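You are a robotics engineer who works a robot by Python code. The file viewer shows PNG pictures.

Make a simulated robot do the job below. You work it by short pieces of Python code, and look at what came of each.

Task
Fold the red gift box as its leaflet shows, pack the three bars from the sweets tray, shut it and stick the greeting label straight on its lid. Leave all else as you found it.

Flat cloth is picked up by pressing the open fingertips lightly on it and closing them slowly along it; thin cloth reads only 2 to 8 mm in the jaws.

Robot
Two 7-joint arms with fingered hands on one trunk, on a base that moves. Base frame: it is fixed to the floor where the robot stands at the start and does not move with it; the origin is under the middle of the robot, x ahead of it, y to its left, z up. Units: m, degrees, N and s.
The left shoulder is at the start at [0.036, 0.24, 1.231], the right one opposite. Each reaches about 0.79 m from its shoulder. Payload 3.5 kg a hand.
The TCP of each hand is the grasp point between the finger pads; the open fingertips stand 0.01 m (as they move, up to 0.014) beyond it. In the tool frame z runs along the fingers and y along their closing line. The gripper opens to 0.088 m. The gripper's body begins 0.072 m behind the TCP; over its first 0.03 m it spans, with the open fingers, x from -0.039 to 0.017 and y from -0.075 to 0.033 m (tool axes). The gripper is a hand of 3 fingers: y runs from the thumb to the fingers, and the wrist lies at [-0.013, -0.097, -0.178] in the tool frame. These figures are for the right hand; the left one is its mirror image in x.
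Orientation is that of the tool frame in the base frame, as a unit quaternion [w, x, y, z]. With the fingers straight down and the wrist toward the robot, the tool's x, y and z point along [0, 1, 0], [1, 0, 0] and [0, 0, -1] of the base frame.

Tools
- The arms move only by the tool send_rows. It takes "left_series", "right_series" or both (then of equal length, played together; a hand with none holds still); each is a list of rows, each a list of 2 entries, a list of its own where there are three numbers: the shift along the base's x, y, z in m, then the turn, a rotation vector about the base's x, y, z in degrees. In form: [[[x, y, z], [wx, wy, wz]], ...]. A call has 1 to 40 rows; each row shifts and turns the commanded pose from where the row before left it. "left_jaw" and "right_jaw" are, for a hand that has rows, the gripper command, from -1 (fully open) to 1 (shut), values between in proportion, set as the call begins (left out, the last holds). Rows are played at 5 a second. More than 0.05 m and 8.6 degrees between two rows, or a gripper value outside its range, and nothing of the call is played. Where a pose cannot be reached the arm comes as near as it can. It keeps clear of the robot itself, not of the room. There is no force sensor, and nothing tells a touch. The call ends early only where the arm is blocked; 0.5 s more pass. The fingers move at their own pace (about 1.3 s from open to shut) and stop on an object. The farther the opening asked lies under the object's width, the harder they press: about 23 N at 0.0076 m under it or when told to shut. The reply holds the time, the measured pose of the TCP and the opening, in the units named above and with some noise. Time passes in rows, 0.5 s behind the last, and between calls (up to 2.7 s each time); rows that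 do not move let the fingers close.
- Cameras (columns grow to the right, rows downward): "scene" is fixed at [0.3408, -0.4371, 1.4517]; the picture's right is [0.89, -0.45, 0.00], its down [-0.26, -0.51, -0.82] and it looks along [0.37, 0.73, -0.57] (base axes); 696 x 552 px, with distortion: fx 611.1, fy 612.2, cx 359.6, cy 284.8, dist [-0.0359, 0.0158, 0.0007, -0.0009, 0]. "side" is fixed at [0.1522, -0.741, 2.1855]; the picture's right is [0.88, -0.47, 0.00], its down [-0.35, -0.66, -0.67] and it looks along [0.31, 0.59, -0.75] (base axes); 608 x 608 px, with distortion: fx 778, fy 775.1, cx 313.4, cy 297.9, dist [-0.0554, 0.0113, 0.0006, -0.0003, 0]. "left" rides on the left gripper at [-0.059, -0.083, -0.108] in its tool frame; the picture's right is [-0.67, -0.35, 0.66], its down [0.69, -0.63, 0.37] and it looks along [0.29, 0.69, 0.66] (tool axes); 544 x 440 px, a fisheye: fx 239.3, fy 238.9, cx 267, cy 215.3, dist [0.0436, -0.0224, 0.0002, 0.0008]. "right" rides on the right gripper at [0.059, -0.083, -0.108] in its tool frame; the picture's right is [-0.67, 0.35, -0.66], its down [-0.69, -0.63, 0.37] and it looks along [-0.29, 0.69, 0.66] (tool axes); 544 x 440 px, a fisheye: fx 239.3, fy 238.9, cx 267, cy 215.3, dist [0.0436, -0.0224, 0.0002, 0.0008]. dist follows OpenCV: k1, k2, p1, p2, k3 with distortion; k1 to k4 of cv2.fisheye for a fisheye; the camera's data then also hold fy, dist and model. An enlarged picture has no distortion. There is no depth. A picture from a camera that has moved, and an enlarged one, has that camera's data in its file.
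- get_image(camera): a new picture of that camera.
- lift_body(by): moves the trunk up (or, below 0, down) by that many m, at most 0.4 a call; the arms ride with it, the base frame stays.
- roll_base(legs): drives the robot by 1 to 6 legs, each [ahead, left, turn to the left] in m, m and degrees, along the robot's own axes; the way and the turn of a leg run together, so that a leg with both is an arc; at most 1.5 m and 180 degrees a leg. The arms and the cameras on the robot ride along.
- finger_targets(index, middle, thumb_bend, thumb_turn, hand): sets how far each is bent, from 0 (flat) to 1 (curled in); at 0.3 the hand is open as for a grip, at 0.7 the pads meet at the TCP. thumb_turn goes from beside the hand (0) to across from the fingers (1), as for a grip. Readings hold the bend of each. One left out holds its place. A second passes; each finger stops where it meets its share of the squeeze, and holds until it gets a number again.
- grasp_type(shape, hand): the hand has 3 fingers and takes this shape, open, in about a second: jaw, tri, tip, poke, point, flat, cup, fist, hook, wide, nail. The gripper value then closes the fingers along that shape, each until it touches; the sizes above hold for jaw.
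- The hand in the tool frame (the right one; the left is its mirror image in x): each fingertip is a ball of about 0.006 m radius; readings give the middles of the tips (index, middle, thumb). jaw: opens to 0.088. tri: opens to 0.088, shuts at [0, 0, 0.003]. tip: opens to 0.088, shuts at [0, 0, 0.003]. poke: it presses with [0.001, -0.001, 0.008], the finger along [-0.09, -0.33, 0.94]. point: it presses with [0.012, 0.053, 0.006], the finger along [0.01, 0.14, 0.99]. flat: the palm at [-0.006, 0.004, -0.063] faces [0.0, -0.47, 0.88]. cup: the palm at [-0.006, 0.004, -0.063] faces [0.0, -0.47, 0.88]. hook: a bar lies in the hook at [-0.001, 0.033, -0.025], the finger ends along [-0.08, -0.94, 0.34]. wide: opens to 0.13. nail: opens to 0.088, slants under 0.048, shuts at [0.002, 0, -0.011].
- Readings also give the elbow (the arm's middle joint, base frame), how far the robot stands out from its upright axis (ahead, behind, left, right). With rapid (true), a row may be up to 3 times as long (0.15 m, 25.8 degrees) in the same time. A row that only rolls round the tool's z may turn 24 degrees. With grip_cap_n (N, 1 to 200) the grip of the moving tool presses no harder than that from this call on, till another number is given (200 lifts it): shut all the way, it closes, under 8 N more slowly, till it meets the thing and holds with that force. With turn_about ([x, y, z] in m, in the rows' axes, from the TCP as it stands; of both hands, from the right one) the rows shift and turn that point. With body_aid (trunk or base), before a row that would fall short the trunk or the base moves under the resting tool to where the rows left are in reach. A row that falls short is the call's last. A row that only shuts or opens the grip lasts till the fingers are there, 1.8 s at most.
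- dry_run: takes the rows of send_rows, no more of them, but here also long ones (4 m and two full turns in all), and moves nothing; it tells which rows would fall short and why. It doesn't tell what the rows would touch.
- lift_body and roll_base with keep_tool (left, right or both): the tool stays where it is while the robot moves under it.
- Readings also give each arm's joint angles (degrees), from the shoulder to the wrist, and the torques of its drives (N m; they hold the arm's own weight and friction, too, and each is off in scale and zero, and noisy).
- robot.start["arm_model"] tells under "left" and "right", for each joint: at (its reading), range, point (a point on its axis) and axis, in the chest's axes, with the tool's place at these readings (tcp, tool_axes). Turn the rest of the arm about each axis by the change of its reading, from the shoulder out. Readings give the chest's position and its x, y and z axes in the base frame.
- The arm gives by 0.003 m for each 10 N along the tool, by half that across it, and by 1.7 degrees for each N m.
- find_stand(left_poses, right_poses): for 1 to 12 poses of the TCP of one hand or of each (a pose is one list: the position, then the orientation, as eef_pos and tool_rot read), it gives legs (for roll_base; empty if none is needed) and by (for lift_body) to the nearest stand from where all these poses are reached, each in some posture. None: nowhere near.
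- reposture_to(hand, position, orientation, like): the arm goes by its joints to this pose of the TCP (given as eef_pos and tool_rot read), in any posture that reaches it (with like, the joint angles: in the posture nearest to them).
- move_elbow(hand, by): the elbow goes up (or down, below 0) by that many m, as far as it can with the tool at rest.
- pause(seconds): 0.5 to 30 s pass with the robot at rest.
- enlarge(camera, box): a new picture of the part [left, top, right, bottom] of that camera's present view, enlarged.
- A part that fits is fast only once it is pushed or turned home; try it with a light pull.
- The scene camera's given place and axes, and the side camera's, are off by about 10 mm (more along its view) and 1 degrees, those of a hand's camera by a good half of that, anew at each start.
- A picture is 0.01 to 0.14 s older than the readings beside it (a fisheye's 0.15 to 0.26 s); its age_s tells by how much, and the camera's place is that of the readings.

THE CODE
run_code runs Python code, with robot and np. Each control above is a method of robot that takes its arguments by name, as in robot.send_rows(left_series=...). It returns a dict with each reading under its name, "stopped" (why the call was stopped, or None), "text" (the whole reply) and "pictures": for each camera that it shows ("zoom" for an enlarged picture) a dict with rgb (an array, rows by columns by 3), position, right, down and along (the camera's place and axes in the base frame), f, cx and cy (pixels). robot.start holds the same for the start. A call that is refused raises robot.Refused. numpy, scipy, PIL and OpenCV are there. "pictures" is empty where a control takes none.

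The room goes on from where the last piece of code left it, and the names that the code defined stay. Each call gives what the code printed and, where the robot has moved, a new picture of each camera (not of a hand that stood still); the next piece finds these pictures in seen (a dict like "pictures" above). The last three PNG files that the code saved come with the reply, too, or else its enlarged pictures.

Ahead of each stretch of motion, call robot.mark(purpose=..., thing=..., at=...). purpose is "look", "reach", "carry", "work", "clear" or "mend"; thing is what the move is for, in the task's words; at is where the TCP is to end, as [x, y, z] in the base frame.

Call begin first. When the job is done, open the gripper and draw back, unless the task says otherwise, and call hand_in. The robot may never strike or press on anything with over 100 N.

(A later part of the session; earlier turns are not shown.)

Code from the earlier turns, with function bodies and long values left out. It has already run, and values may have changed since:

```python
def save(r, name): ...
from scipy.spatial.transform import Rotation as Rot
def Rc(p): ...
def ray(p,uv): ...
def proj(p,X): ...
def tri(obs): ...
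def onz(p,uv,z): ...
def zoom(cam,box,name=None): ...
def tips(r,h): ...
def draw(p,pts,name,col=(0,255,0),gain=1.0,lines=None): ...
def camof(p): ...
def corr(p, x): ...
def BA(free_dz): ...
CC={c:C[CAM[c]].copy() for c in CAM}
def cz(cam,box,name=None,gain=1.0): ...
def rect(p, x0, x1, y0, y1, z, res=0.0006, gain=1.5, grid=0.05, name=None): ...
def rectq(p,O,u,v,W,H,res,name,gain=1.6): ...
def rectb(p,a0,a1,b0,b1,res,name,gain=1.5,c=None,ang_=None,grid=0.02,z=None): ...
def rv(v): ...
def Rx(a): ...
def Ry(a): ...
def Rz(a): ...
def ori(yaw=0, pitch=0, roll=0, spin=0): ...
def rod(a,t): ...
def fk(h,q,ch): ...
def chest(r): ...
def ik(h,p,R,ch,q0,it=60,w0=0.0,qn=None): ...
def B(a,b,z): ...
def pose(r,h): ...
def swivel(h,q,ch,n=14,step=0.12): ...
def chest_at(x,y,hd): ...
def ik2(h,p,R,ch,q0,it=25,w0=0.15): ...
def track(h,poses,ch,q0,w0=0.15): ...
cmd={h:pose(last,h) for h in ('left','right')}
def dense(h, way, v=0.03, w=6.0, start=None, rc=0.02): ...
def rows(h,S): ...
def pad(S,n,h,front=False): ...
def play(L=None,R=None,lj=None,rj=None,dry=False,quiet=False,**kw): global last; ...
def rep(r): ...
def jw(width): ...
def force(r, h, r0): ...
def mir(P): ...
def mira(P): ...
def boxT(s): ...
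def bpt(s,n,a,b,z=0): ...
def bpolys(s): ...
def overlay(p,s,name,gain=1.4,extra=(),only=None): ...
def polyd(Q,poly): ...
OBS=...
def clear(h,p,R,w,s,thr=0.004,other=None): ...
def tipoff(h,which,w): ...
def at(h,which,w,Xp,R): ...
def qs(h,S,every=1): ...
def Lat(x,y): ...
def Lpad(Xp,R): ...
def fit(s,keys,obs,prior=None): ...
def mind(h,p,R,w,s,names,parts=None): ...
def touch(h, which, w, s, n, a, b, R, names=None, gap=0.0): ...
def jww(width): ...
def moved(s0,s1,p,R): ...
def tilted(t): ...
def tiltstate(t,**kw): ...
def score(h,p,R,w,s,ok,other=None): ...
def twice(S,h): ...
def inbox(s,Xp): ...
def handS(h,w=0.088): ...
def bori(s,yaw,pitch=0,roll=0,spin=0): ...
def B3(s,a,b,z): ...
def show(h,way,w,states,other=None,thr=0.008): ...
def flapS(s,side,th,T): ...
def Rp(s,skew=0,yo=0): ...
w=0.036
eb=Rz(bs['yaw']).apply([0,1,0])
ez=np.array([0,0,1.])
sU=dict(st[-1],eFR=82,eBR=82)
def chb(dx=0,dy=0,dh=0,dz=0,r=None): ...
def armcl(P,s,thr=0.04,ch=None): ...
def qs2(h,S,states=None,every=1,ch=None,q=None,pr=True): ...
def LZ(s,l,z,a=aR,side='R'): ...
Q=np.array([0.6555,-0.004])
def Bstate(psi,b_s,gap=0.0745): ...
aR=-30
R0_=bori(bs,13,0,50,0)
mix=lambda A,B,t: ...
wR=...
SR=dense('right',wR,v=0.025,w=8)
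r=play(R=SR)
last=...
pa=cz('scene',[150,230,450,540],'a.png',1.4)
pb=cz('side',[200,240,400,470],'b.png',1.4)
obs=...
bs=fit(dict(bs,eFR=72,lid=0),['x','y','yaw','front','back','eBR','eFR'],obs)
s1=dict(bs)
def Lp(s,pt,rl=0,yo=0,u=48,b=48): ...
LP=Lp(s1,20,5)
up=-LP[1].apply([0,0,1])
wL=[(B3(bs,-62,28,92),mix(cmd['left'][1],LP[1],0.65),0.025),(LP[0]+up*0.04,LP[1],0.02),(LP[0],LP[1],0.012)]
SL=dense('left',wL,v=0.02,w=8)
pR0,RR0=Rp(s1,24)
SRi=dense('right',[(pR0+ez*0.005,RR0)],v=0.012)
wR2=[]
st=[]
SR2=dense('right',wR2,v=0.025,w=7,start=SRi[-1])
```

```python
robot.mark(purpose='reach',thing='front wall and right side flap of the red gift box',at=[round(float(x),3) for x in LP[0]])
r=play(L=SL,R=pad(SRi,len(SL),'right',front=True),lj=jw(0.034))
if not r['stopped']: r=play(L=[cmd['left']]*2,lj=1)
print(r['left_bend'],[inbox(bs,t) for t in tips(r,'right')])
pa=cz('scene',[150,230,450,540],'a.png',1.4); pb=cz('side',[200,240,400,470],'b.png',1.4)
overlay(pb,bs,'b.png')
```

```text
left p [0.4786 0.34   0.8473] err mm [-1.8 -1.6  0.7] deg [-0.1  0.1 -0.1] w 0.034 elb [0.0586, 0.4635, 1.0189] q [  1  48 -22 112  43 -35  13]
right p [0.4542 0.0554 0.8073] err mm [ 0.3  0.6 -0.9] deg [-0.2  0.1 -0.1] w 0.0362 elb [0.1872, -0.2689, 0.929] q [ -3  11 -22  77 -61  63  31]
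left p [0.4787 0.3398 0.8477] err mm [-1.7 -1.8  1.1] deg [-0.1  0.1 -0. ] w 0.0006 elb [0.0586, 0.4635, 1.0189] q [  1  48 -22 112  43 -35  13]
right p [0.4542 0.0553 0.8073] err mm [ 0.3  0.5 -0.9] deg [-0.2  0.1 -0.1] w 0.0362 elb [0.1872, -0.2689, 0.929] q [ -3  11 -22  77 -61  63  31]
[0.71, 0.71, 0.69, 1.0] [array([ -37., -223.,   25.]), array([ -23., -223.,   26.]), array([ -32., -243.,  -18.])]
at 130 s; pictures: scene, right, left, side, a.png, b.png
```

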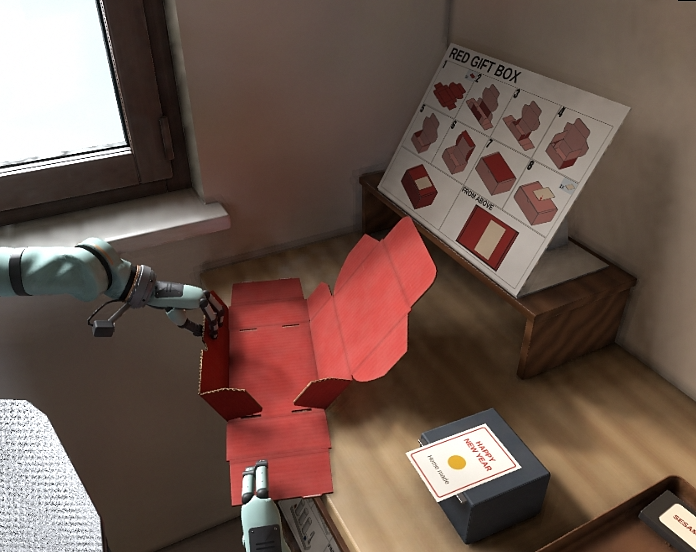

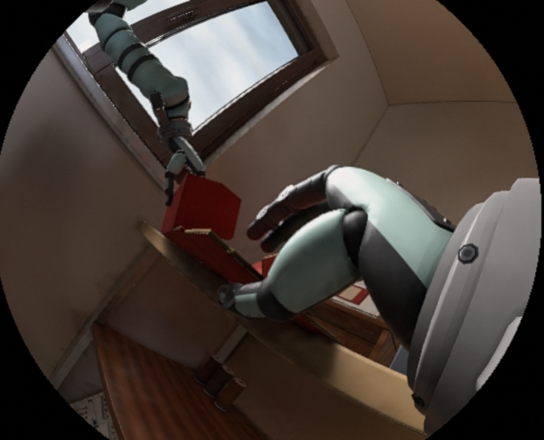

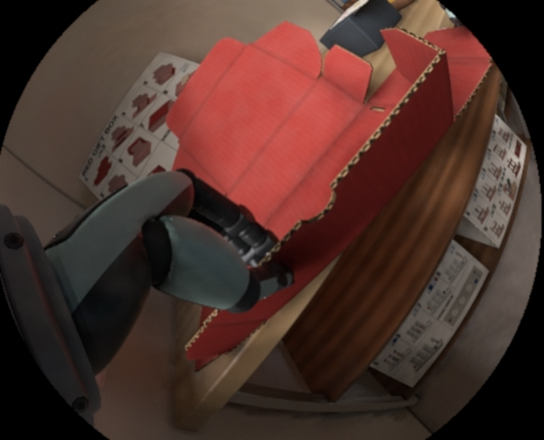

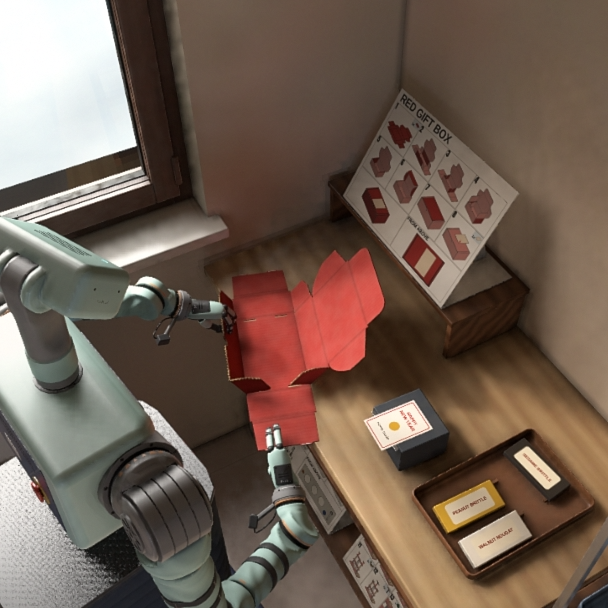

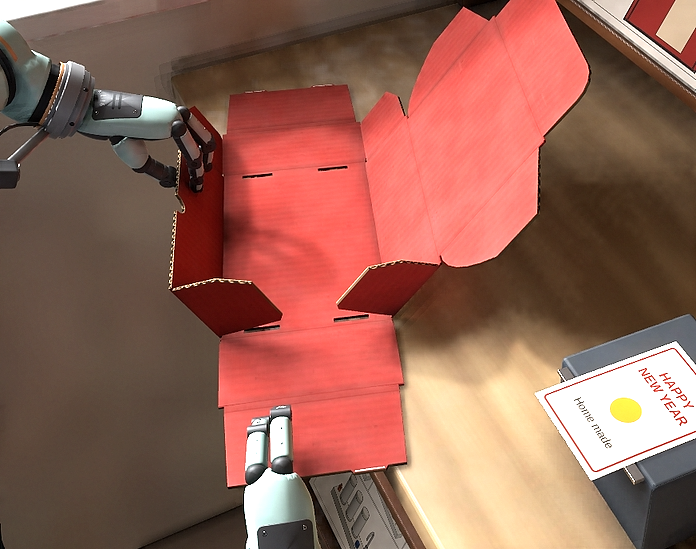

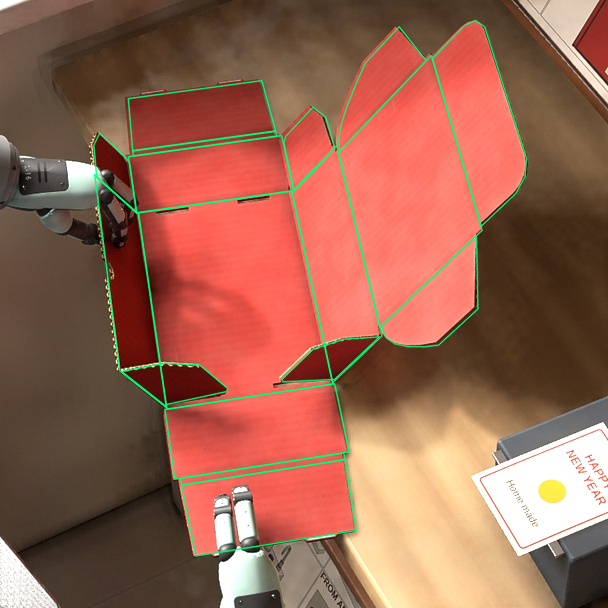

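```python
def Rp(s,skew=0,yo=0):
    R_=bori(s,90+yo,90-(s.get('oR',0)+s.get('sR',0)+s.get('iR',0))-skew)
    return (bpt(s,'iR',aR,-230,0)-R_.apply([-0.002,0,0.003]),R_)
s1=dict(bs,x=bs['x']-0.001,y=bs['y']-0.0005,front=62)
wR2=[Rp(flapS(s1,'R',3,3),19)+(0.008,)];st=[flapS(s1,'R',3,3)]
for th,T,sk in [(10,8,12),(28,16,4),(48,22,4),(68,25,7),(76,25,11)]:
    s=flapS(s1,'R',th,T); wR2.append(Rp(s,sk)+((0.012,) if th==10 else ())); st.append(s)
SR2=dense('right',wR2,v=0.025,w=7)
sU=dict(st[-1],eFR=80,eBR=80); psi=-75
sB=Bstate(psi,25); s0_=Bstate(psi,25,0.14)
wR3=[];wL3=[];st3=[]
for t in np.linspace(0,1,6)[1:]:
    s=dict(sU,x=s1['x']+(s0_['x']-s1['x'])*t,y=s1['y']+(s0_['y']-s1['y'])*t,yaw=s1['yaw']+(psi-s1['yaw'])*t,front=62+8*t)
    wR3.append(Rp(s,11,0)); wL3.append(Lp(s,20-6*t,5+5*t)); st3.append(s)
wR3.append(Rp(sB,11)); wL3.append(Lp(sB,2,10)); st3.append(sB)
roll=[(LZ(sB,62,92,aR),bori(sB,90,0)),(LZ(sB,20,68,aR),bori(sB,90,20)),(LZ(sB,4,36,aR),bori(sB,90,-12))]
print([clear('right',*x,0.04,None,0.01,other=(*wL3[-1],0.003)) for x in roll])
SRall=dense('right',wR2,v=0.03,w=8.4)+wR3+roll
SLall=[cmd['left']]*(len(SRall)-9)+wL3+[wL3[-1]]*3
d=robot.dry_run(right_series=rows('right',SRall),left_series=rows('left',SLall)); print(len(SRall),d['text'])
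print({k:v for k,v in d.items() if k not in('text','pictures')})
```

```text
[{'HANDS middle-index': 23}, {}, {}]
22 every row is in reach
left fingertips at the last pose, as now bent (base frame): [[0.633, 0.136, 0.849], [0.648, 0.14, 0.853], [0.636, 0.146, 0.851]]
right fingertips at the last pose, as now bent (base frame): [[0.526, 0.076, 0.829], [0.53, 0.062, 0.829], [0.482, 0.059, 0.84]]
{'stopped': None, 'every row is in reach': '', 'left fingertips at the last pose, as now bent (base frame)': [[0.633, 0.136, 0.849], [0.648, 0.14, 0.853], [0.636, 0.146, 0.851]], 'right fingertips at the last pose, as now bent (base frame)': [[0.526, 0.076, 0.829], [0.53, 0.062, 0.829], [0.482, 0.059, 0.84]]}
at 130 s; pictures: scene, side
```

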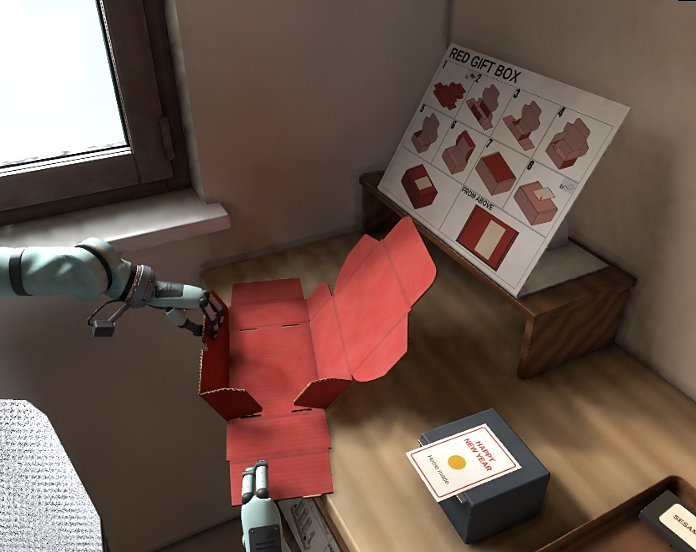

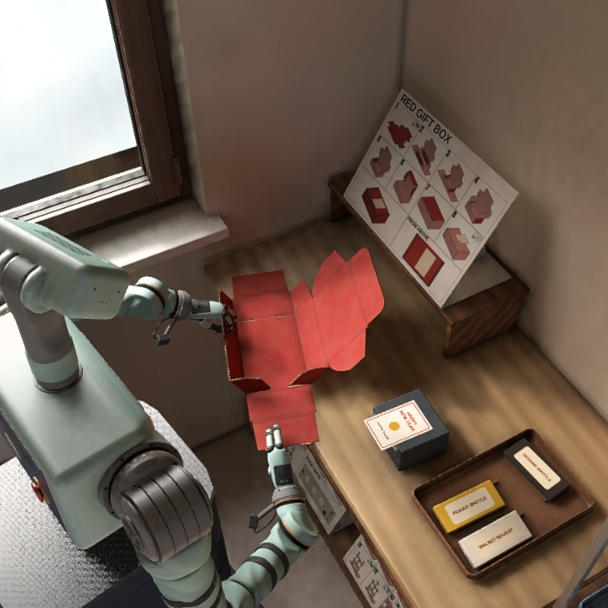

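```python
robot.mark(purpose='work',thing='right side wall of the red gift box',at=[round(float(x),3) for x in SR2[-1][0]])
r=play(R=SR2,rj=1)
pa=cz('scene',[130,200,450,520],'a.png',1.4); pb=cz('side',[190,230,400,460],'b.png',1.4)
overlay(pb,sU,'b.png')
```

```text
left p [0.4796 0.3418 0.848 ] err mm [-0.8  0.2  1.4] deg [-0.4  0.   0. ] w 0.0 elb [0.0609, 0.4665, 1.0175] q [  1  48 -22 113  43 -36  13]
right p [0.4915 0.1726 0.9238] err mm [ 1.7  1.5 -1.1] deg [-0.2 -0.1 -0.1] w 0.0005 elb [0.4661, -0.1412, 1.1089] q [  67   12  -63   84 -153   99  167]
at 134 s; pictures: scene, right, side, a.png, b.png
```

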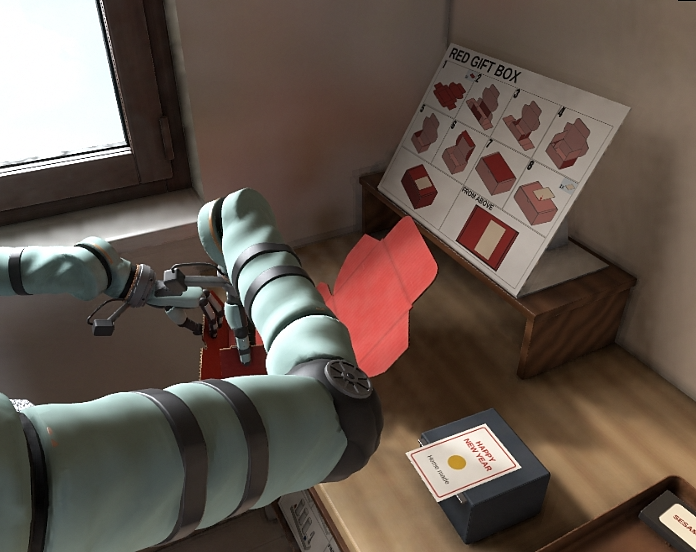

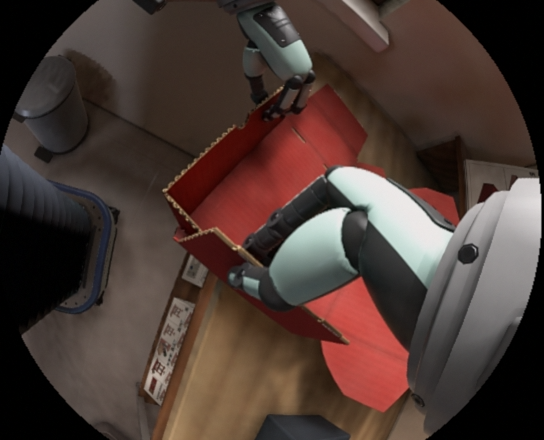

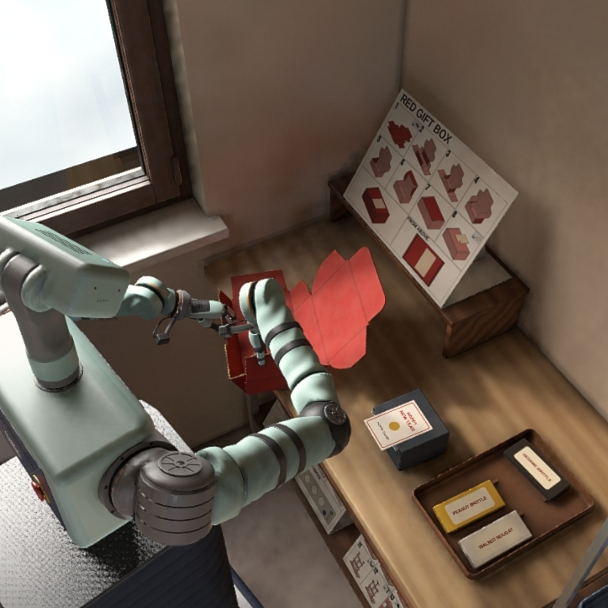

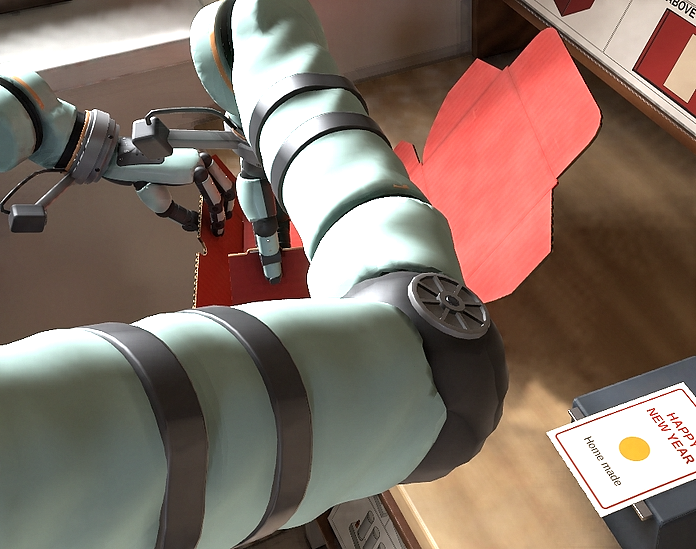

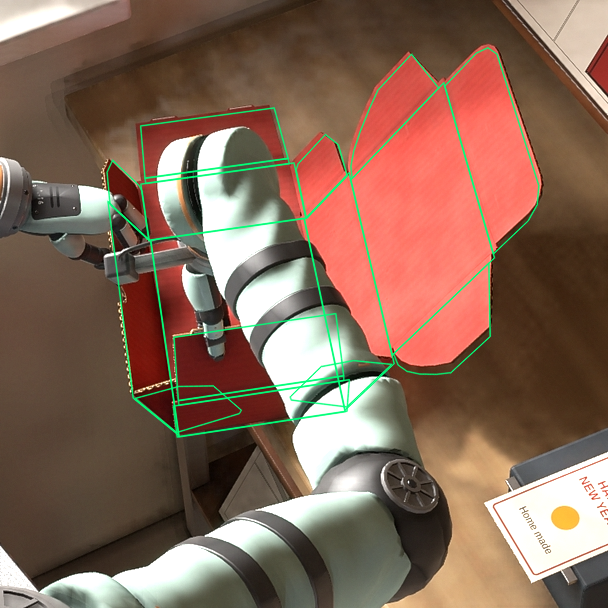

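```python
print(last["right joints allow a turn about the tool's z of"])
SR3=dense('right',wR3,v=0.025,w=6); SL3=dense('left',wL3,v=0.025,w=6)
SR4=dense('right',roll,v=0.02,w=8,start=SR3[-1])
q=qs2('right',SR3,st3,2); q=qs2('right',SR4,sB,2,q=q)
d=robot.dry_run(right_series=rows('right',SR3+SR4)); print(d['text'])
```

```text
[0.0, -70.0]
1 [0.48  0.157 0.925] [  62   12  -57   86 -161  107  169] err 0.005 elb [ 0.46 -0.15  1.09] wr [0.5  0.13 1.13] {}
3 [0.473 0.147 0.925] [  60   12  -54   84 -161  111  169] err 0.016 elb [ 0.45 -0.15  1.08] wr [0.52 0.12 1.13] {}
5 [0.47  0.139 0.925] [  60   12  -51   81 -161  115  169] err 0.026 elb [ 0.45 -0.15  1.08] wr [0.54 0.12 1.12] {}
7 [0.471 0.132 0.925] [  61   11  -48   75 -161  118  169] err 0.036 elb [ 0.45 -0.15  1.08] wr [0.56 0.12 1.12] {}
9 [0.477 0.127 0.925] [  64    9  -48   65 -161  122  169] err 0.047 elb [ 0.46 -0.13  1.1 ] wr [0.59 0.12 1.12] {}
11 [0.488 0.086 0.925] [  56   19  -43   80 -161  122  169] err 0.045 elb [ 0.45 -0.2   1.07] wr [0.59 0.05 1.12] {'tuck': -3}
12 [0.494 0.063 0.925] [  51   23  -40   86 -161  122  169] err 0.043 elb [ 0.45 -0.23  1.06] wr [0.59 0.02 1.12] {'tuck': -2}
1 [0.527 0.071 0.91 ] [  42   23  -33   90 -161  104  169] err 0.043 elb [ 0.42 -0.25  1.03] wr [ 0.59 -0.02  1.09] {'tuck': -17}
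3 [0.56  0.079 0.894] [  31   20  -26   93 -161   82  169] err 0.042 elb [ 0.37 -0.26  0.99] wr [ 0.57 -0.06  1.05] {'lid': 13, 'dR': 20, 'tuck': -16}
5 [0.531 0.071 0.876] [   1   11  -20  106 -161   42  169] err 0.041 elb [ 0.21 -0.26  0.93] wr [ 0.45 -0.1   0.95] {'dR': 19}
7 [0.516 0.067 0.86 ] [   1   12  -21  106 -161   47  169] err 0.041 elb [ 0.21 -0.27  0.93] wr [ 0.45 -0.11  0.95] {'dR': 23}
9 [0.508 0.065 0.845] [  19   19  -25   98 -161   77  169] err 0.043 elb [ 0.31 -0.28  0.96] wr [ 0.52 -0.08  0.99] {'lid': 5, 'dR': -2, 'tuck': 9, 'iR': 35}
10 [0.505 0.064 0.838] [  29   20  -30   90 -161   90  169] err 0.042 elb [ 0.36 -0.26  0.98] wr [ 0.56 -0.05  1.01] {'lid': -25, 'dR': -17, 'tuck': -25, 'iR': 36}
right hand would fall short: row 3, 4, 5, 6, 7, 8, 9, 10, 15, 16, 17, 18, 19, 20 (row 3: joint 5, 7 at its end (1 is at the shoulder); short by 0.008 m and 6.0 degrees; another posture of the arm reaches the last pose; with body_aid the robot looks for a place from which the rows are in reach)
right fingertips at the last pose, as now bent (base frame): [[0.503, 0.069, 0.835], [0.507, 0.057, 0.836], [0.494, 0.063, 0.838]]
at 134 s; pictures: scene, side
```

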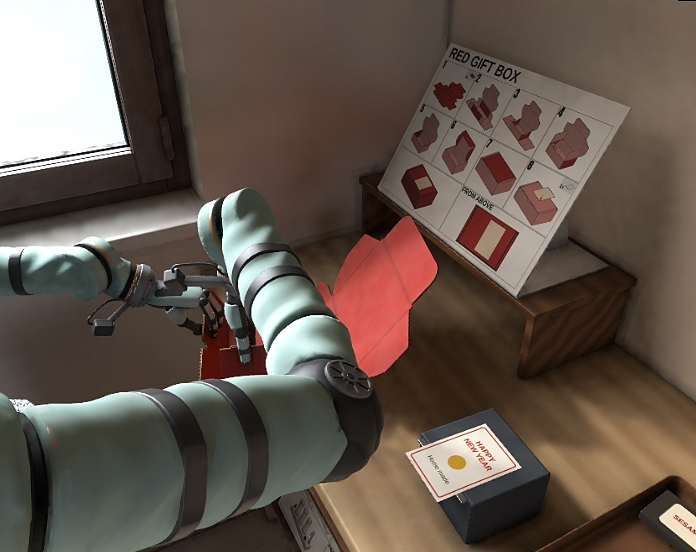

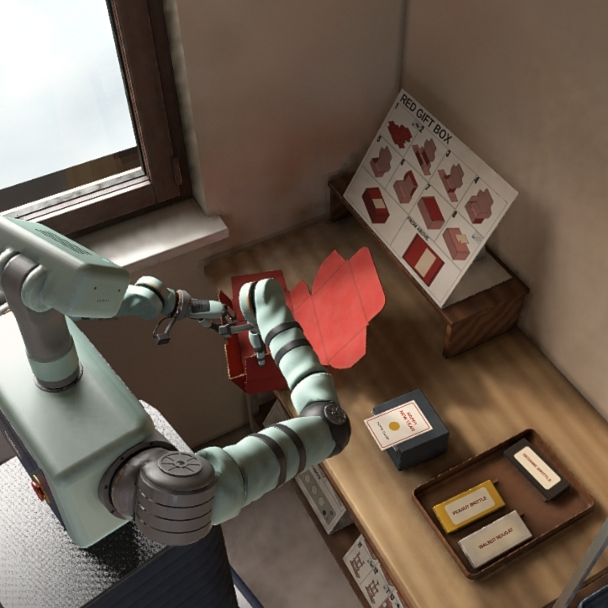

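```python
way=[Rp(flapS(s1,'R',88,22),12,4),Rp(flapS(s1,'R',99,20),15,6)]
for x,s in zip(way,[flapS(s1,'R',88,22),flapS(s1,'R',99,20)]): print(clear('right',*x,0.003,s,0.01,other=(*pose(last,'left'),0.003)))
way+= [Rp(flapS(s1,'R',78,20),10,4),Rp(flapS(s1,'R',56,16),10,3)]
S=dense('right',way,v=0.022,w=7); qs2('right',S,None,2)
d=robot.dry_run(right_series=rows('right',S)); print(d['text'])
if 'every row is in reach' in d['text']:
    robot.mark(purpose='work',thing='right side wall of the red gift box',at=[round(float(x),3) for x in S[-1][0]])
    r=play(R=S)
    p,R_=cmd['right']; up=-R_.apply([0,0,1])
    robot.mark(purpose='clear',thing='right side wall of the red gift box',at=[round(float(x),3) for x in p+up*0.03+ez*0.045])
    r=play(R=[(p,R_)]*2+dense('right',[(p+up*0.03,R_),(p+up*0.03+ez*0.045,R_)],v=0.02),rj=jw(0.04))
pa=cz('scene',[130,200,450,520],'a.png',1.4); pb=cz('side',[190,230,400,460],'b.png',1.4)
```

```text
{'index-iR': 0, 'middle-iR': 1, 'thumb-iR': 0}
{'index-iR': -1, 'middle-iR': 1, 'thumb-iR': 0}
1 [0.498 0.198 0.923] [  81    1  -72   57 -137   99  156] err 0.000 elb [ 0.45 -0.06  1.16] wr [0.52 0.22 1.12] {}
3 [0.501 0.206 0.921] [  86   -6  -79   43 -128   98  150] err 0.000 elb [ 0.43 -0.03  1.18] wr [0.52 0.24 1.12] {}
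5 [0.494 0.184 0.924] [  74    9  -68   75 -143   95  163] err 0.000 elb [ 0.47 -0.11  1.14] wr [0.5  0.17 1.13] {}
7 [0.486 0.16  0.923] [  61   19  -62   94 -152   89  169] err 0.000 elb [ 0.47 -0.18  1.09] wr [0.49 0.1  1.12] {}
9 [0.479 0.136 0.917] [  46   25  -55  108 -159   79  169] err 0.000 elb [ 0.43 -0.24  1.04] wr [0.47 0.04 1.09] {}
10 [0.475 0.123 0.913] [  38   27  -52  112 -160   72  168] err 0.000 elb [ 0.4  -0.27  1.02] wr [0.46 0.   1.08] {}
every row is in reach
right fingertips at the last pose, as now bent (base frame): [[0.471, 0.124, 0.91], [0.484, 0.122, 0.911], [0.472, 0.114, 0.91]]
left p [0.478  0.3414 0.8484] err mm [-2.4 -0.2  1.8] deg [-0.3  0.2 -0.1] w 0.0 elb [0.0595, 0.465, 1.0198] q [  1  48 -22 112  43 -35  13]
right p [0.4773 0.1248 0.9128] err mm [ 2.6  1.6 -0.5] deg [0.2 0.1 0. ] w 0.0009 elb [0.4033, -0.2732, 1.0174] q [  39   28  -52  112 -160   72  169]
left p [0.479  0.3416 0.8475] err mm [-1.4 -0.   0.9] deg [-0.3  0.2 -0.1] w 0.0 elb [0.0595, 0.465, 1.0198] q [  1  48 -22 112  43 -35  13]
right p [0.4749 0.1219 0.9872] err mm [ 1.2  2.7 -0.8] deg [-0.1  0.2 -0. ] w 0.0407 elb [0.4314, -0.2638, 1.0425] q [  45   28  -46  119 -159   86  168]
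at 139 s; pictures: scene, right, side, a.png, b.png
```

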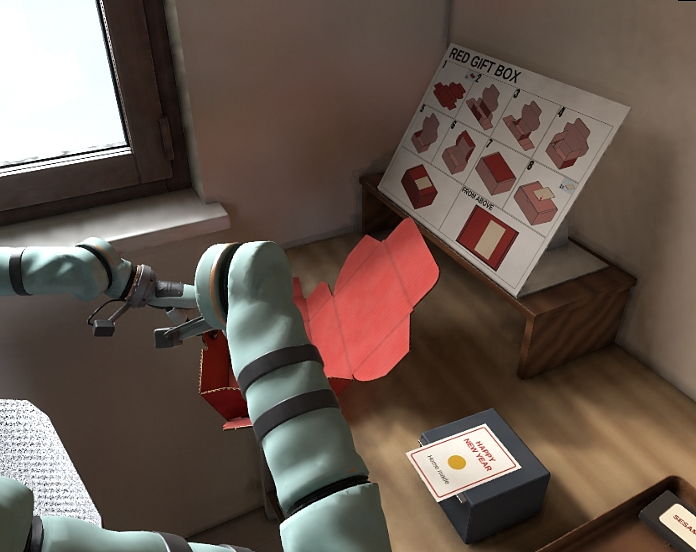

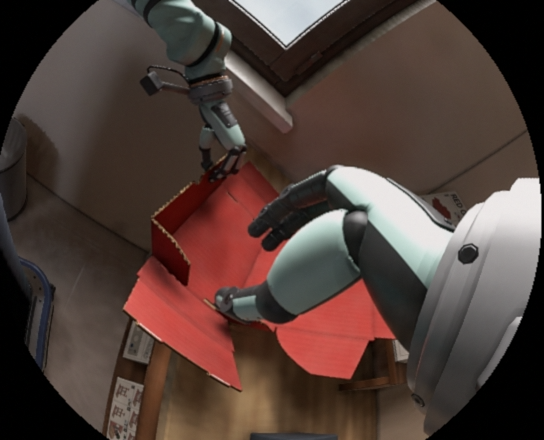

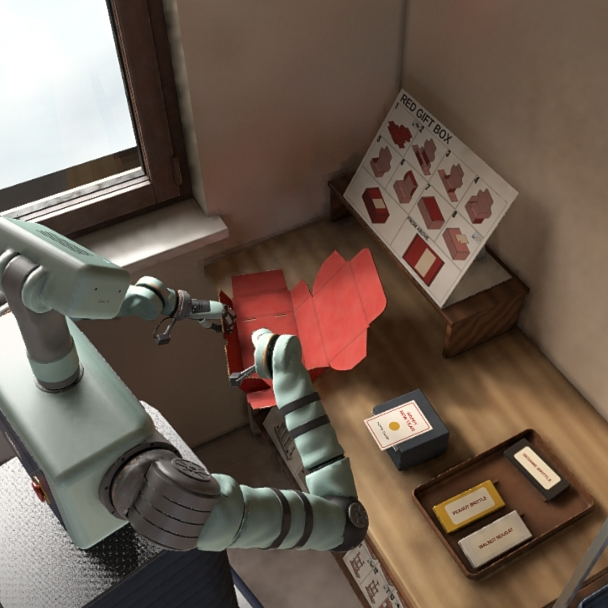

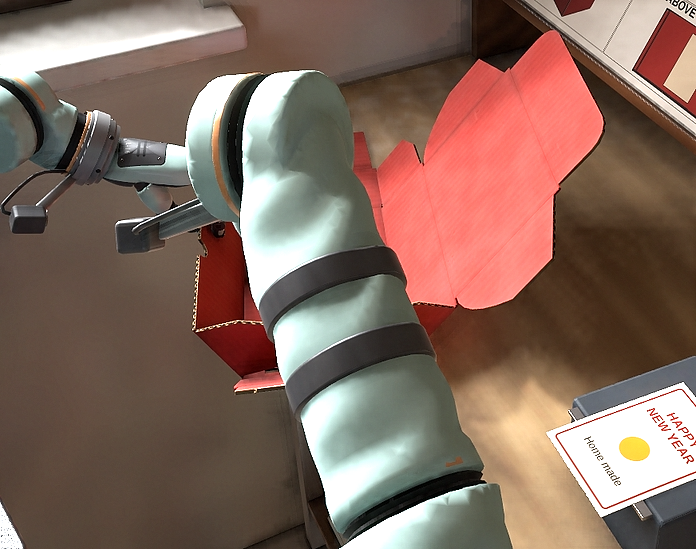

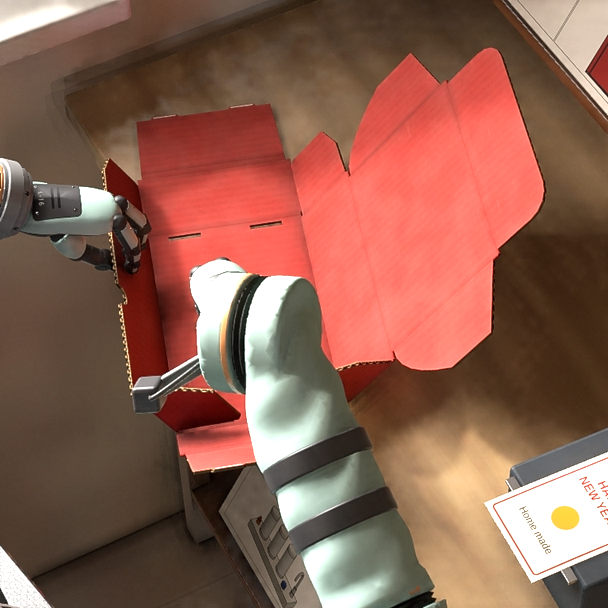

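```python
pr=corr(seen['right'],CC['right'])
obs=[(pb,'iR',(-63,-247.5,1.35),(190,470)),(pb,'oR',(-70.5,-175,1.35),(178,434)),(pb,'iL',(63,247.5,1.35),(271,104)),(pb,'iL',(-63,247.5,1.35),(137,122)),(pb,'dL',(244,156,0),(412,53)),(pb,'eBL',(119,168,0),(324,132)),(pb,'dR',(244,-156,0),(493,333)),(pb,'floor',(-36.5,100.5,1.35),(185,236)),(pb,'floor',(36.5,100.5,1.35),(266,224)),
(pa,'iR',(-63,-247.5,0),(234,391)),(pa,'front',(-137,-105.7,0),(193,331)),(pa,'dL',(244,156,0),(478,59)),(pa,'dR',(244,-156,0),(553,258)),
(pr,'iR',(-63,-247.5,1.35),(124,306)),(pr,'iR',(63,-247.5,1.35),(241,390)),(pr,'front',(-137,-105.7,0),(152,218)),(pr,'oR',(-70.5,-175,1.35),(139,268))]
bs=fit(dict(bs,oR=45,sR=0,iR=8),['x','y','yaw','front','back','oR','iR'],obs); bs['sR']=bs['iR']=bs['iR']/2
overlay(pr,bs,'o1.png')
PP=Rp(bs,22); up=-PP[1].apply([0,0,1]); print(np.round(PP[0],3))
tp=PP[0]+up*0.035+ez*0.045
q1,ep,er,P=ik2('right',tp,PP[1],chest(last),np.radians([55,44,-75,118,30,-45,60]),it=40,w0=0.1); print(np.round(np.degrees(q1)),ep,er,np.round(P[3],2))
q0=np.radians(last['right_joint angles'])
for t in np.linspace(0,1,11):
    p,Rm,P,A=fk('right',q0+(q1-q0)*t,chest(last)); R_=Rot.from_matrix(Rm)
    print(np.round(p,2),np.round(P[5],2),clear('right',p,R_,0.04,bs,0.04,other=(*pose(last,'left'),0.003)),armcl(P,bs))
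```

```text
{'x': 0.5544, 'y': 0.2733, 'yaw': -17.4, 'front': 62.1, 'back': 51.3, 'oR': 50.0, 'iR': -15.9} res [ 2 -1 -2  5  0  0  0  0  0 -1 -1  0 -1  0  0  0  0  1  0  1  0 -1  2  0  0  2  0  1  1  0 -1  0  5 -2]
[0.465 0.094 0.888]
[ 35.  51. -62. 129.  21. -30.  47.] 1.052975318962856e-12 6.424789406062396e-10 [ 0.39 -0.39  1.07]
[0.47 0.12 0.99] [ 0.46 -0.    1.15] {} {}
[0.43 0.13 0.99] [ 0.45 -0.01  1.14] {} {}
[0.4  0.13 1.  ] [ 0.45 -0.02  1.13] {} {}
[0.37 0.13 1.03] [ 0.45 -0.03  1.12] {} {}
[0.36 0.14 1.05] [ 0.45 -0.04  1.11] {} {}
[0.36 0.14 1.08] [ 0.44 -0.05  1.1 ] {} {}
[0.38 0.14 1.09] [ 0.44 -0.06  1.09] {} {}
[0.41 0.13 1.08] [ 0.43 -0.07  1.08] {} {}
[0.44 0.12 1.06] [ 0.43 -0.08  1.07] {} {}
[0.46 0.11 1.01] [ 0.42 -0.09  1.06] {} {}
[0.46 0.08 0.96] [ 0.42 -0.1   1.06] {} {}
at 139 s; pictures: o1.png
```

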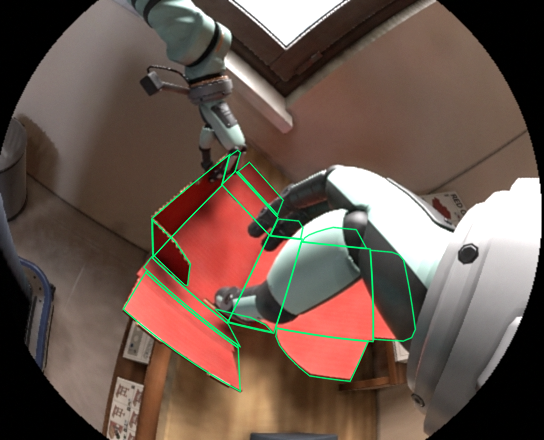

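```python
RT=bori(bs,86,22); tp=bpt(bs,'iR',aR,-240,0)+ez*0.062-eb*0.004
q1,ep,er,P=ik2('right',tp,RT,chest(last),np.radians([55,44,-75,118,30,-45,60]),it=40,w0=0.1); print(np.round(tp,3),np.round(np.degrees(q1)))
robot.mark(purpose='mend',thing='right side flap of the red gift box',at=[round(float(x),3) for x in tp])
qq=RT.as_quat()
last=robot.reposture_to(hand='right',position=tp.tolist(),orientation=[qq[3],qq[0],qq[1],qq[2]],like=np.degrees(q1).tolist())
cmd['right']=(tp,RT); rep(last); print(last['stopped'])
pa=cz('scene',[150,300,400,500],'a.png',1.4); pb=cz('side',[200,330,350,470],'b.png',1.4)
```

```text
[0.464 0.084 0.953] [ 43.  47. -64. 128.  35. -51.  53.]
left p [0.479  0.3415 0.8477] err mm [-1.4 -0.1  1.1] deg [-0.3  0.2 -0.1] w 0.0 elb [0.0595, 0.465, 1.0198] q [  1  48 -22 112  43 -35  13]
right p [0.4642 0.0842 0.9528] err mm [ 0.5  0.5 -0.4] deg [-0.   0.1  0.1] w 0.0405 elb [0.4168, -0.3562, 1.0731] q [ 42  47 -63 129  36 -51  52]
None
at 143 s; pictures: scene, right, side, a.png, b.png
```

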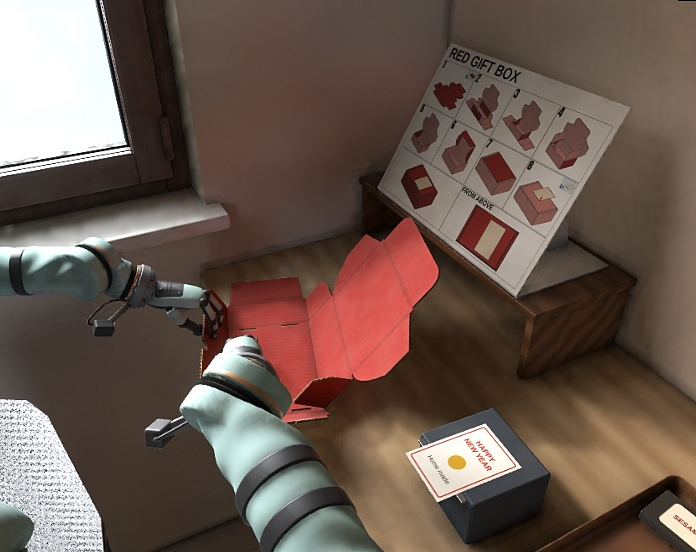

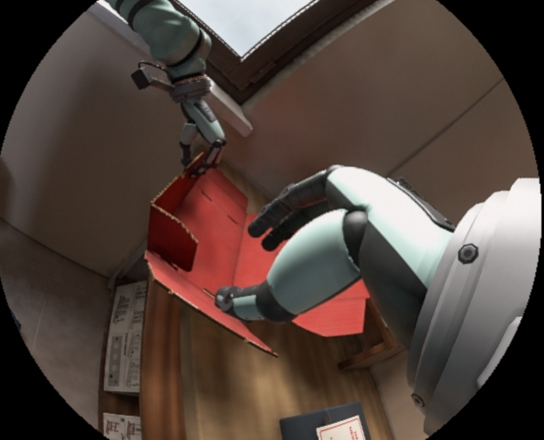

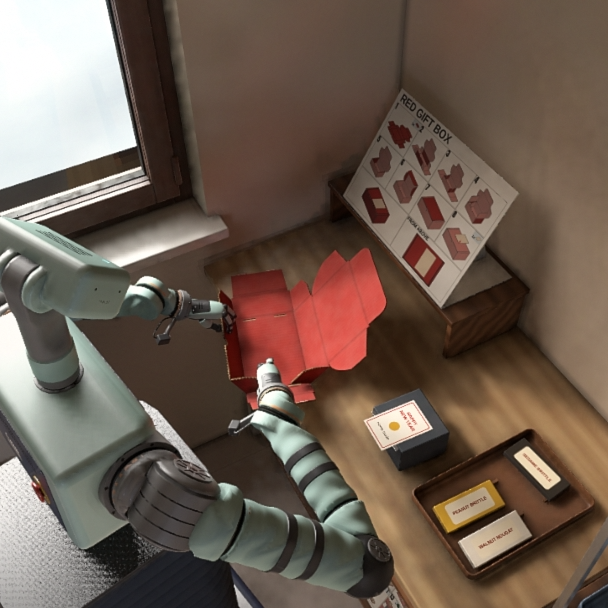

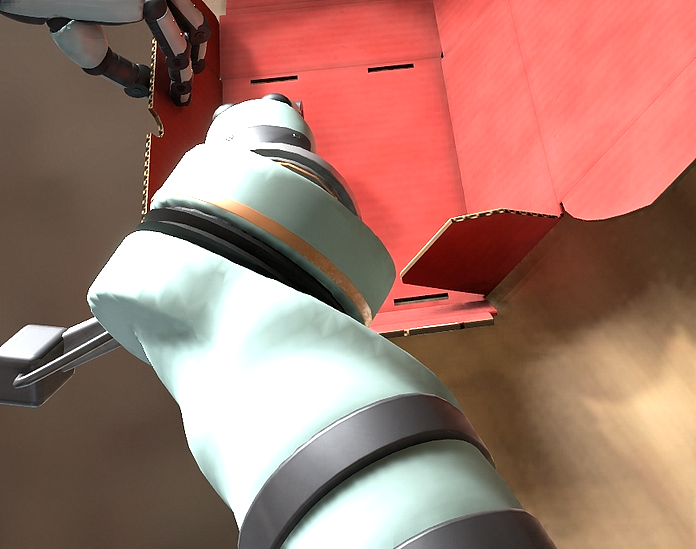

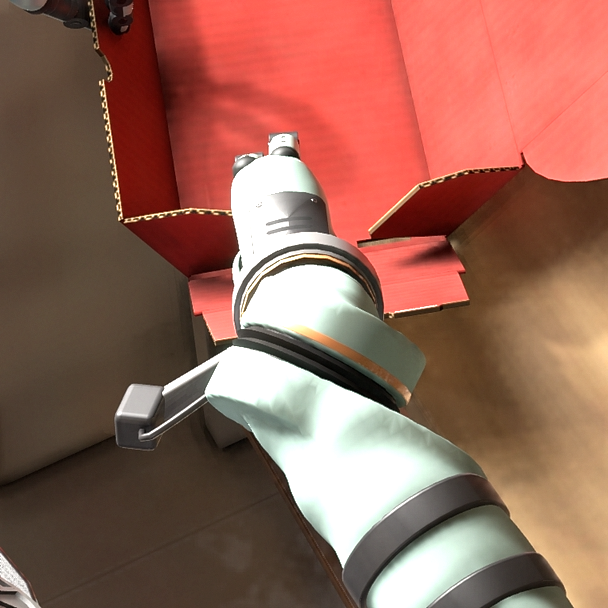

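```python
pr=corr(seen['right'],CC['right'])
obs=[(pb,'iR',(63,-247.5,1.35),(469,300)),(pb,'oR',(70.5,-175,1.35),(465,270)),(pb,'iR',(-63,-247.5,1.35),(215,341)),(pb,'oR',(-70.5,-175,1.35),(193,312)),(pb,'front',(-137,-105.7,0),(121,220)),(pb,'eBR',(119,-168,0),(419,185)),(pb,'eBR',(76,-168,0),(370,231)),(pb,'back',(134,-104.3,0),(520,168)),
(pa,'iR',(63,-247.5,1.35),(492,319)),(pa,'floor',(36.5,-100.5,1.35),(421,298)),(pa,'floor',(-36.5,100.5,1.35),(274,79)),(pa,'floor',(36.5,100.5,1.35),(390,67)),(pa,'eBR',(119,-168,0),(452,220)),(pa,'eBR',(76,-168,0),(403,272)),(pa,'back',(134,-104.3,0),(558,217)),
(pr,'iR',(63,-247.5,0),(277,354)),(pr,'front',(-137,-105.7,0),(152,204))]
bs=fit(bs,['x','y','yaw','front','back','oR','iR','eBR'],obs); T_=bs['sR']+bs['iR']; bs['sR']=bs['iR']=T_/2; print(T_)
s1=dict(bs)
tip=bpt(bs,'iR',aR,-250,0); print(inbox(bs,tip))
# thumb goes down outside the tip, hooks under it, lifts it while the jaw closes
w=0.04
wa=[at('right','thumb',w,tip-eb*0.016+ez*0.0,RT)+(0.02,),at('right','thumb',w,tip-eb*0.008-ez*0.016,RT)+(0.015,),at('right','thumb',w,tip+eb*0.016-ez*0.010,RT)+(0.012,)]
show('right',wa,w,[bs]*3)
sa=flapS(bs,'R',54,6); wb=[Rp(sa,10,-2)]; show('right',wb,w,[sa])
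print(np.round(wb[0][0],3),np.round(cmd['right'][0],3))
```

```text
{'x': 0.5539, 'y': 0.2733, 'yaw': -17.1, 'front': 62.5, 'back': 50.9, 'oR': 39.3, 'iR': 13.4, 'eBR': 71.3} res [-1 -1  0 -1  0 -1  0  1  0  0  1 -1  0 -1 -1 -1  1  1  0 -1  0  1  1  1  1  0 -1  3  0  1  1  3  1 -1]
5.472066517244632
[ -30. -213.   96.]
[0.466 0.085 0.91 ] [[-31, -180, 115], [-18, -181, 115], [-30, -229, 96]] {}
[0.469 0.092 0.894] [[-31, -172, 99], [-17, -173, 99], [-30, -221, 80]] {}
[0.476 0.115 0.9  ] [[-31, -148, 105], [-17, -149, 105], [-30, -197, 86]] {'thumb-iR': -3}
[0.472 0.115 0.907] [[-36, -150, 111], [-22, -150, 111], [-33, -199, 94]] {}
[0.472 0.115 0.907] [0.464 0.084 0.953]
at 143 s; pictures: none, as the robot has not moved
```

```python
SA=dense('right',wa+[wb[0]+(0.012,)],v=0.02,w=7)
# pinch point of the left hand on the front wall, from the reading
Tf=boxT(bs)['front']; loc=(np.mean([np.mean(tips(last,'left')[:2],0),tips(last,'left')[2]],0)-Tf[1])@Tf[0]*1000; print('left pinch on the wall',np.round(loc,1))
uL,bL=-69-loc[0],loc[1]
offL=cmd['left'][0]-Lp(bs,20,5,-0.5,uL,bL)[0]; print(np.round(offL*1000,1))
sU=dict(flapS(bs,'R',68,22),eFR=78,eBR=76); psi=-75
sB=Bstate(psi,23); s0_=Bstate(psi,23,0.15)
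wR3=[Rp(flapS(bs,'R',58,12),10,-1)+(0.008,)];wL3=[cmd['left']];st3=[bs]
SRa=dense('right',wR3,start=SA[-1]); SRa=pad(SRa,3,'right')
SRb=[];SLb=[]
N=14
for t in np.linspace(0,1,N+1)[1:]:
    e=t*t*(3-2*t)*0.5+0.5*t; k=min(1,t*2.5)
    s=dict(flapS(bs,'R',58+10*k,12+10*k),x=bs['x']+(s0_['x']-bs['x'])*e,y=bs['y']+(s0_['y']-bs['y'])*e,yaw=bs['yaw']+(psi-bs['yaw'])*e,front=62.5+6*e)
    SRb.append(Rp(s,10,0)); p,R_=Lp(s,20-5*e,5+5*e,0,uL,bL); SLb.append((p+offL*(1-e),R_))
    if round(t*N)%2==0:
        P_=np.concatenate([np.linspace(Pn[i],Pn[(i+1)%len(Pn)],12) for n,Pn in bpolys(s).items() for i in range(len(Pn))]+[np.linspace(bpt(s,'lid',137,b,0),bpt(s,'lid',270,b,0),30) for b in range(-97,98,8)])
        print(round(t,2),{n:int(1000*np.linalg.norm(P_-np.clip(P_,*OBS[n]),axis=1).min()) for n in('disp','label','shelf')})
sPre=s
q=qs2('right',SA+SRa+SRb,None,5); qs2('left',SLb,None,5)
```

```text
left pinch on the wall [-117.8   45.6   -0. ]
[ 2.3 -0.3 -1.2]
0.14 {'disp': 67, 'label': 84, 'shelf': 99}
0.29 {'disp': 52, 'label': 57, 'shelf': 85}
0.43 {'disp': 59, 'label': 45, 'shelf': 75}
0.57 {'disp': 51, 'label': 46, 'shelf': 71}
0.71 {'disp': 39, 'label': 39, 'shelf': 51}
0.86 {'disp': 26, 'label': 29, 'shelf': 38}
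1.0 {'disp': 14, 'label': 21, 'shelf': 33}
4 [0.472 0.104 0.897] [ 36  39 -62 117  31 -45  42] err 0.000 elb [ 0.39 -0.33  1.03] wr [ 0.43 -0.05  1.03] {}
9 [0.476 0.127 0.914] [ 49  34 -65 113  52 -61  44] err 0.000 elb [ 0.44 -0.28  1.06] wr [0.45 0.   1.07] {}
14 [0.461 0.137 0.922] [ 58  23 -67 109  67 -95  76] err 0.000 elb [ 0.46 -0.21  1.08] wr [0.43 0.07 1.11] {}
19 [0.453 0.132 0.923] [  60   20  -69  110   71 -113  112] err 0.000 elb [ 0.46 -0.19  1.08] wr [0.4  0.09 1.11] {}
23 [0.458 0.131 0.923] [  62   17  -70  107   76 -122  131] err 0.000 elb [ 0.46 -0.18  1.09] wr [0.4  0.1  1.11] {}
4 [0.52  0.317 0.848] [ 31  63 -57 101  64 -15  -4] err 0.000 elb [0.16 0.51 1.11] wr [0.4  0.4  0.99] {}
9 [0.58  0.267 0.849] [  79   50 -119   79   31   27   27] err 0.000 elb [0.33 0.45 1.21] wr [0.5  0.39 0.99] {}
13 [0.613 0.231 0.85 ] [  78   40 -113   62    0   42   42] err 0.000 elb [0.35 0.41 1.19] wr [0.56 0.36 1.  ] {}
at 143 s; pictures: none, as the robot has not moved
```

```python
def carry(N=14):
    SRb=[];SLb=[]
    for t in np.linspace(0,1,N+1)[1:]:
        e=t*t*(3-2*t)*0.5+0.5*t; k=min(1,t*2.5)
        s=dict(flapS(bs,'R',58+10*k,12+10*k),x=bs['x']+(s0_['x']-bs['x'])*e,y=bs['y']+(s0_['y']-bs['y'])*e,yaw=bs['yaw']+(psi-bs['yaw'])*e,front=62.5+8.5*k)
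        SRb.append(Rp(s,10,0)); p,R_=Lp(s,20-16*k,5+3*e,3*e,uL,bL); SLb.append((p+offL*(1-e),R_))
    return SRb,SLb,s
SRb,SLb,sPre=carry()
sB=dict(Bstate(psi,23),oR=76,sR=11,iR=11)
SLc=dense('left',[Lp(sB,0,8,3,uL,bL)],v=0.015,start=SLb[-1]); SRc=dense('right',[Rp(sB,10)],v=0.015,start=SRb[-1])
qs2('left',SLb+SLc,None,3); qs2('right',SA+SRa+SRb+SRc,None,9)
n0=len(SA+SRa)
d=robot.dry_run(right_series=rows('right',SA+SRa+SRb+pad(SRc,len(SLc),'right')),left_series=rows('left',[cmd['left']]*n0+SLb+SLc)); print(d['text'])
```

```text
2 [0.503 0.329 0.849] [ 17  56 -37 107  54 -40  14] err 0.000 elb [0.13 0.49 1.06] wr [0.39 0.38 1.  ] {}
5 [0.536 0.305 0.85 ] [ 35  55 -50  98  73 -44   0] err 0.000 elb [0.2  0.49 1.09] wr [0.45 0.37 1.02] {}
8 [0.571 0.274 0.85 ] [ 42  48 -53  86  92 -48 -25] err 0.000 elb [0.24 0.47 1.08] wr [0.5  0.36 1.02] {}
11 [0.601 0.243 0.851] [ 46  38 -49  74 102 -59 -42] err 0.000 elb [0.28 0.43 1.07] wr [0.55 0.34 1.02] {}
14 [0.618 0.214 0.851] [ 49  31 -46  66 102 -66 -46] err 0.000 elb [0.3  0.4  1.07] wr [0.57 0.31 1.02] {}
17 [0.63  0.171 0.853] [ 52  25 -47  64  96 -66 -40] err 0.000 elb [0.32 0.37 1.07] wr [0.59 0.26 1.03] {}
19 [0.637 0.142 0.853] [ 54  21 -47  61  92 -66 -37] err 0.000 elb [0.33 0.34 1.07] wr [0.6  0.23 1.03] {}
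8 [0.476 0.127 0.914] [ 49  34 -65 114  52 -60  44] err 0.000 elb [ 0.44 -0.28  1.06] wr [0.45 0.   1.07] {}
17 [0.454 0.133 0.923] [  60   21  -68  110   70 -106   99] err 0.000 elb [ 0.46 -0.2   1.08] wr [0.41 0.08 1.11] {}
26 [0.476 0.097 0.924] [  62   25  -69  110   80 -117  126] err 0.000 elb [ 0.47 -0.21  1.1 ] wr [0.43 0.07 1.12] {}
29 [0.494 0.063 0.925] [  63   32  -69  111   84 -111  119] err 0.000 elb [ 0.48 -0.25  1.12] wr [0.46 0.04 1.12] {}
every row is in reach
left fingertips at the last pose, as now bent (base frame): [[0.633, 0.136, 0.85], [0.648, 0.142, 0.853], [0.635, 0.147, 0.852]]
right fingertips at the last pose, as now bent (base frame): [[0.515, 0.074, 0.914], [0.519, 0.06, 0.914], [0.468, 0.057, 0.932]]
at 143 s; pictures: scene, side
```

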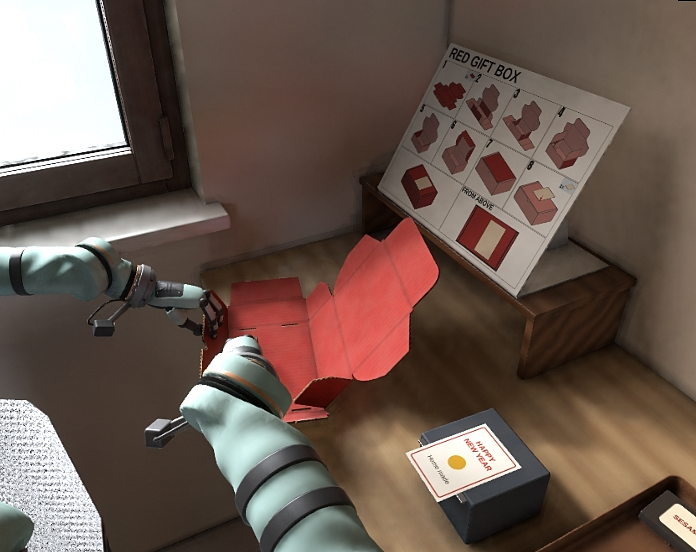

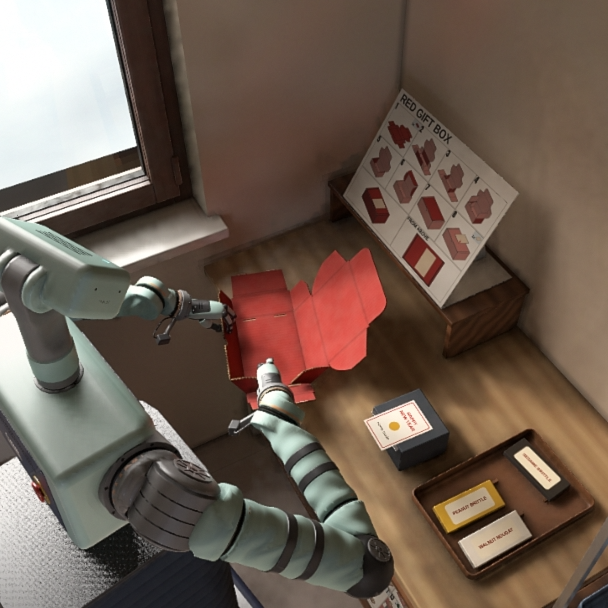

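```python
robot.mark(purpose='reach',thing='right side flap of the red gift box',at=[round(float(x),3) for x in SA[-1][0]])
r=play(R=SA)
r=play(R=SRa,rj=1); print(r['right_bend'])
if not r['stopped'] and r['right_width']<0.004:
    robot.mark(purpose='carry',thing='red gift box',at=[round(float(x),3) for x in SLb[-1][0]])
    r=play(L=SLb,R=SRb)
pa=cz('scene',[200,230,560,550],'a.png',1.4); pb=cz('side',[220,260,460,480],'b.png',1.4)
overlay(pb,sPre,'b.png')
```

```text
left p [0.4789 0.3418 0.8478] err mm [-1.5  0.2  1.2] deg [-0.3  0.2 -0.1] w 0.0 elb [0.0548, 0.4612, 1.0177] q [  1  48 -22 112  43 -35  13]
right p [0.4723 0.115  0.9062] err mm [ 0.5  0.3 -1.1] deg [ 0.1 -0.2 -0. ] w 0.0405 elb [0.4224, -0.3224, 1.0579] q [ 43  40 -68 118  34 -46  47]
left p [0.4789 0.3416 0.8479] err mm [-1.5 -0.   1.3] deg [-0.3  0.2 -0.1] w 0.0 elb [0.0548, 0.4612, 1.0177] q [  1  48 -22 112  43 -35  13]
right p [0.4744 0.1268 0.915 ] err mm [-1.1 -0.1  1. ] deg [ 0.2 -0.1  0. ] w 0.0222 elb [0.4575, -0.2878, 1.0878] q [ 54  37 -71 115  49 -56  49]
[0.61, 0.63, 0.58, 1.0]
at 146 s; pictures: scene, right, side, a.png, b.png
```

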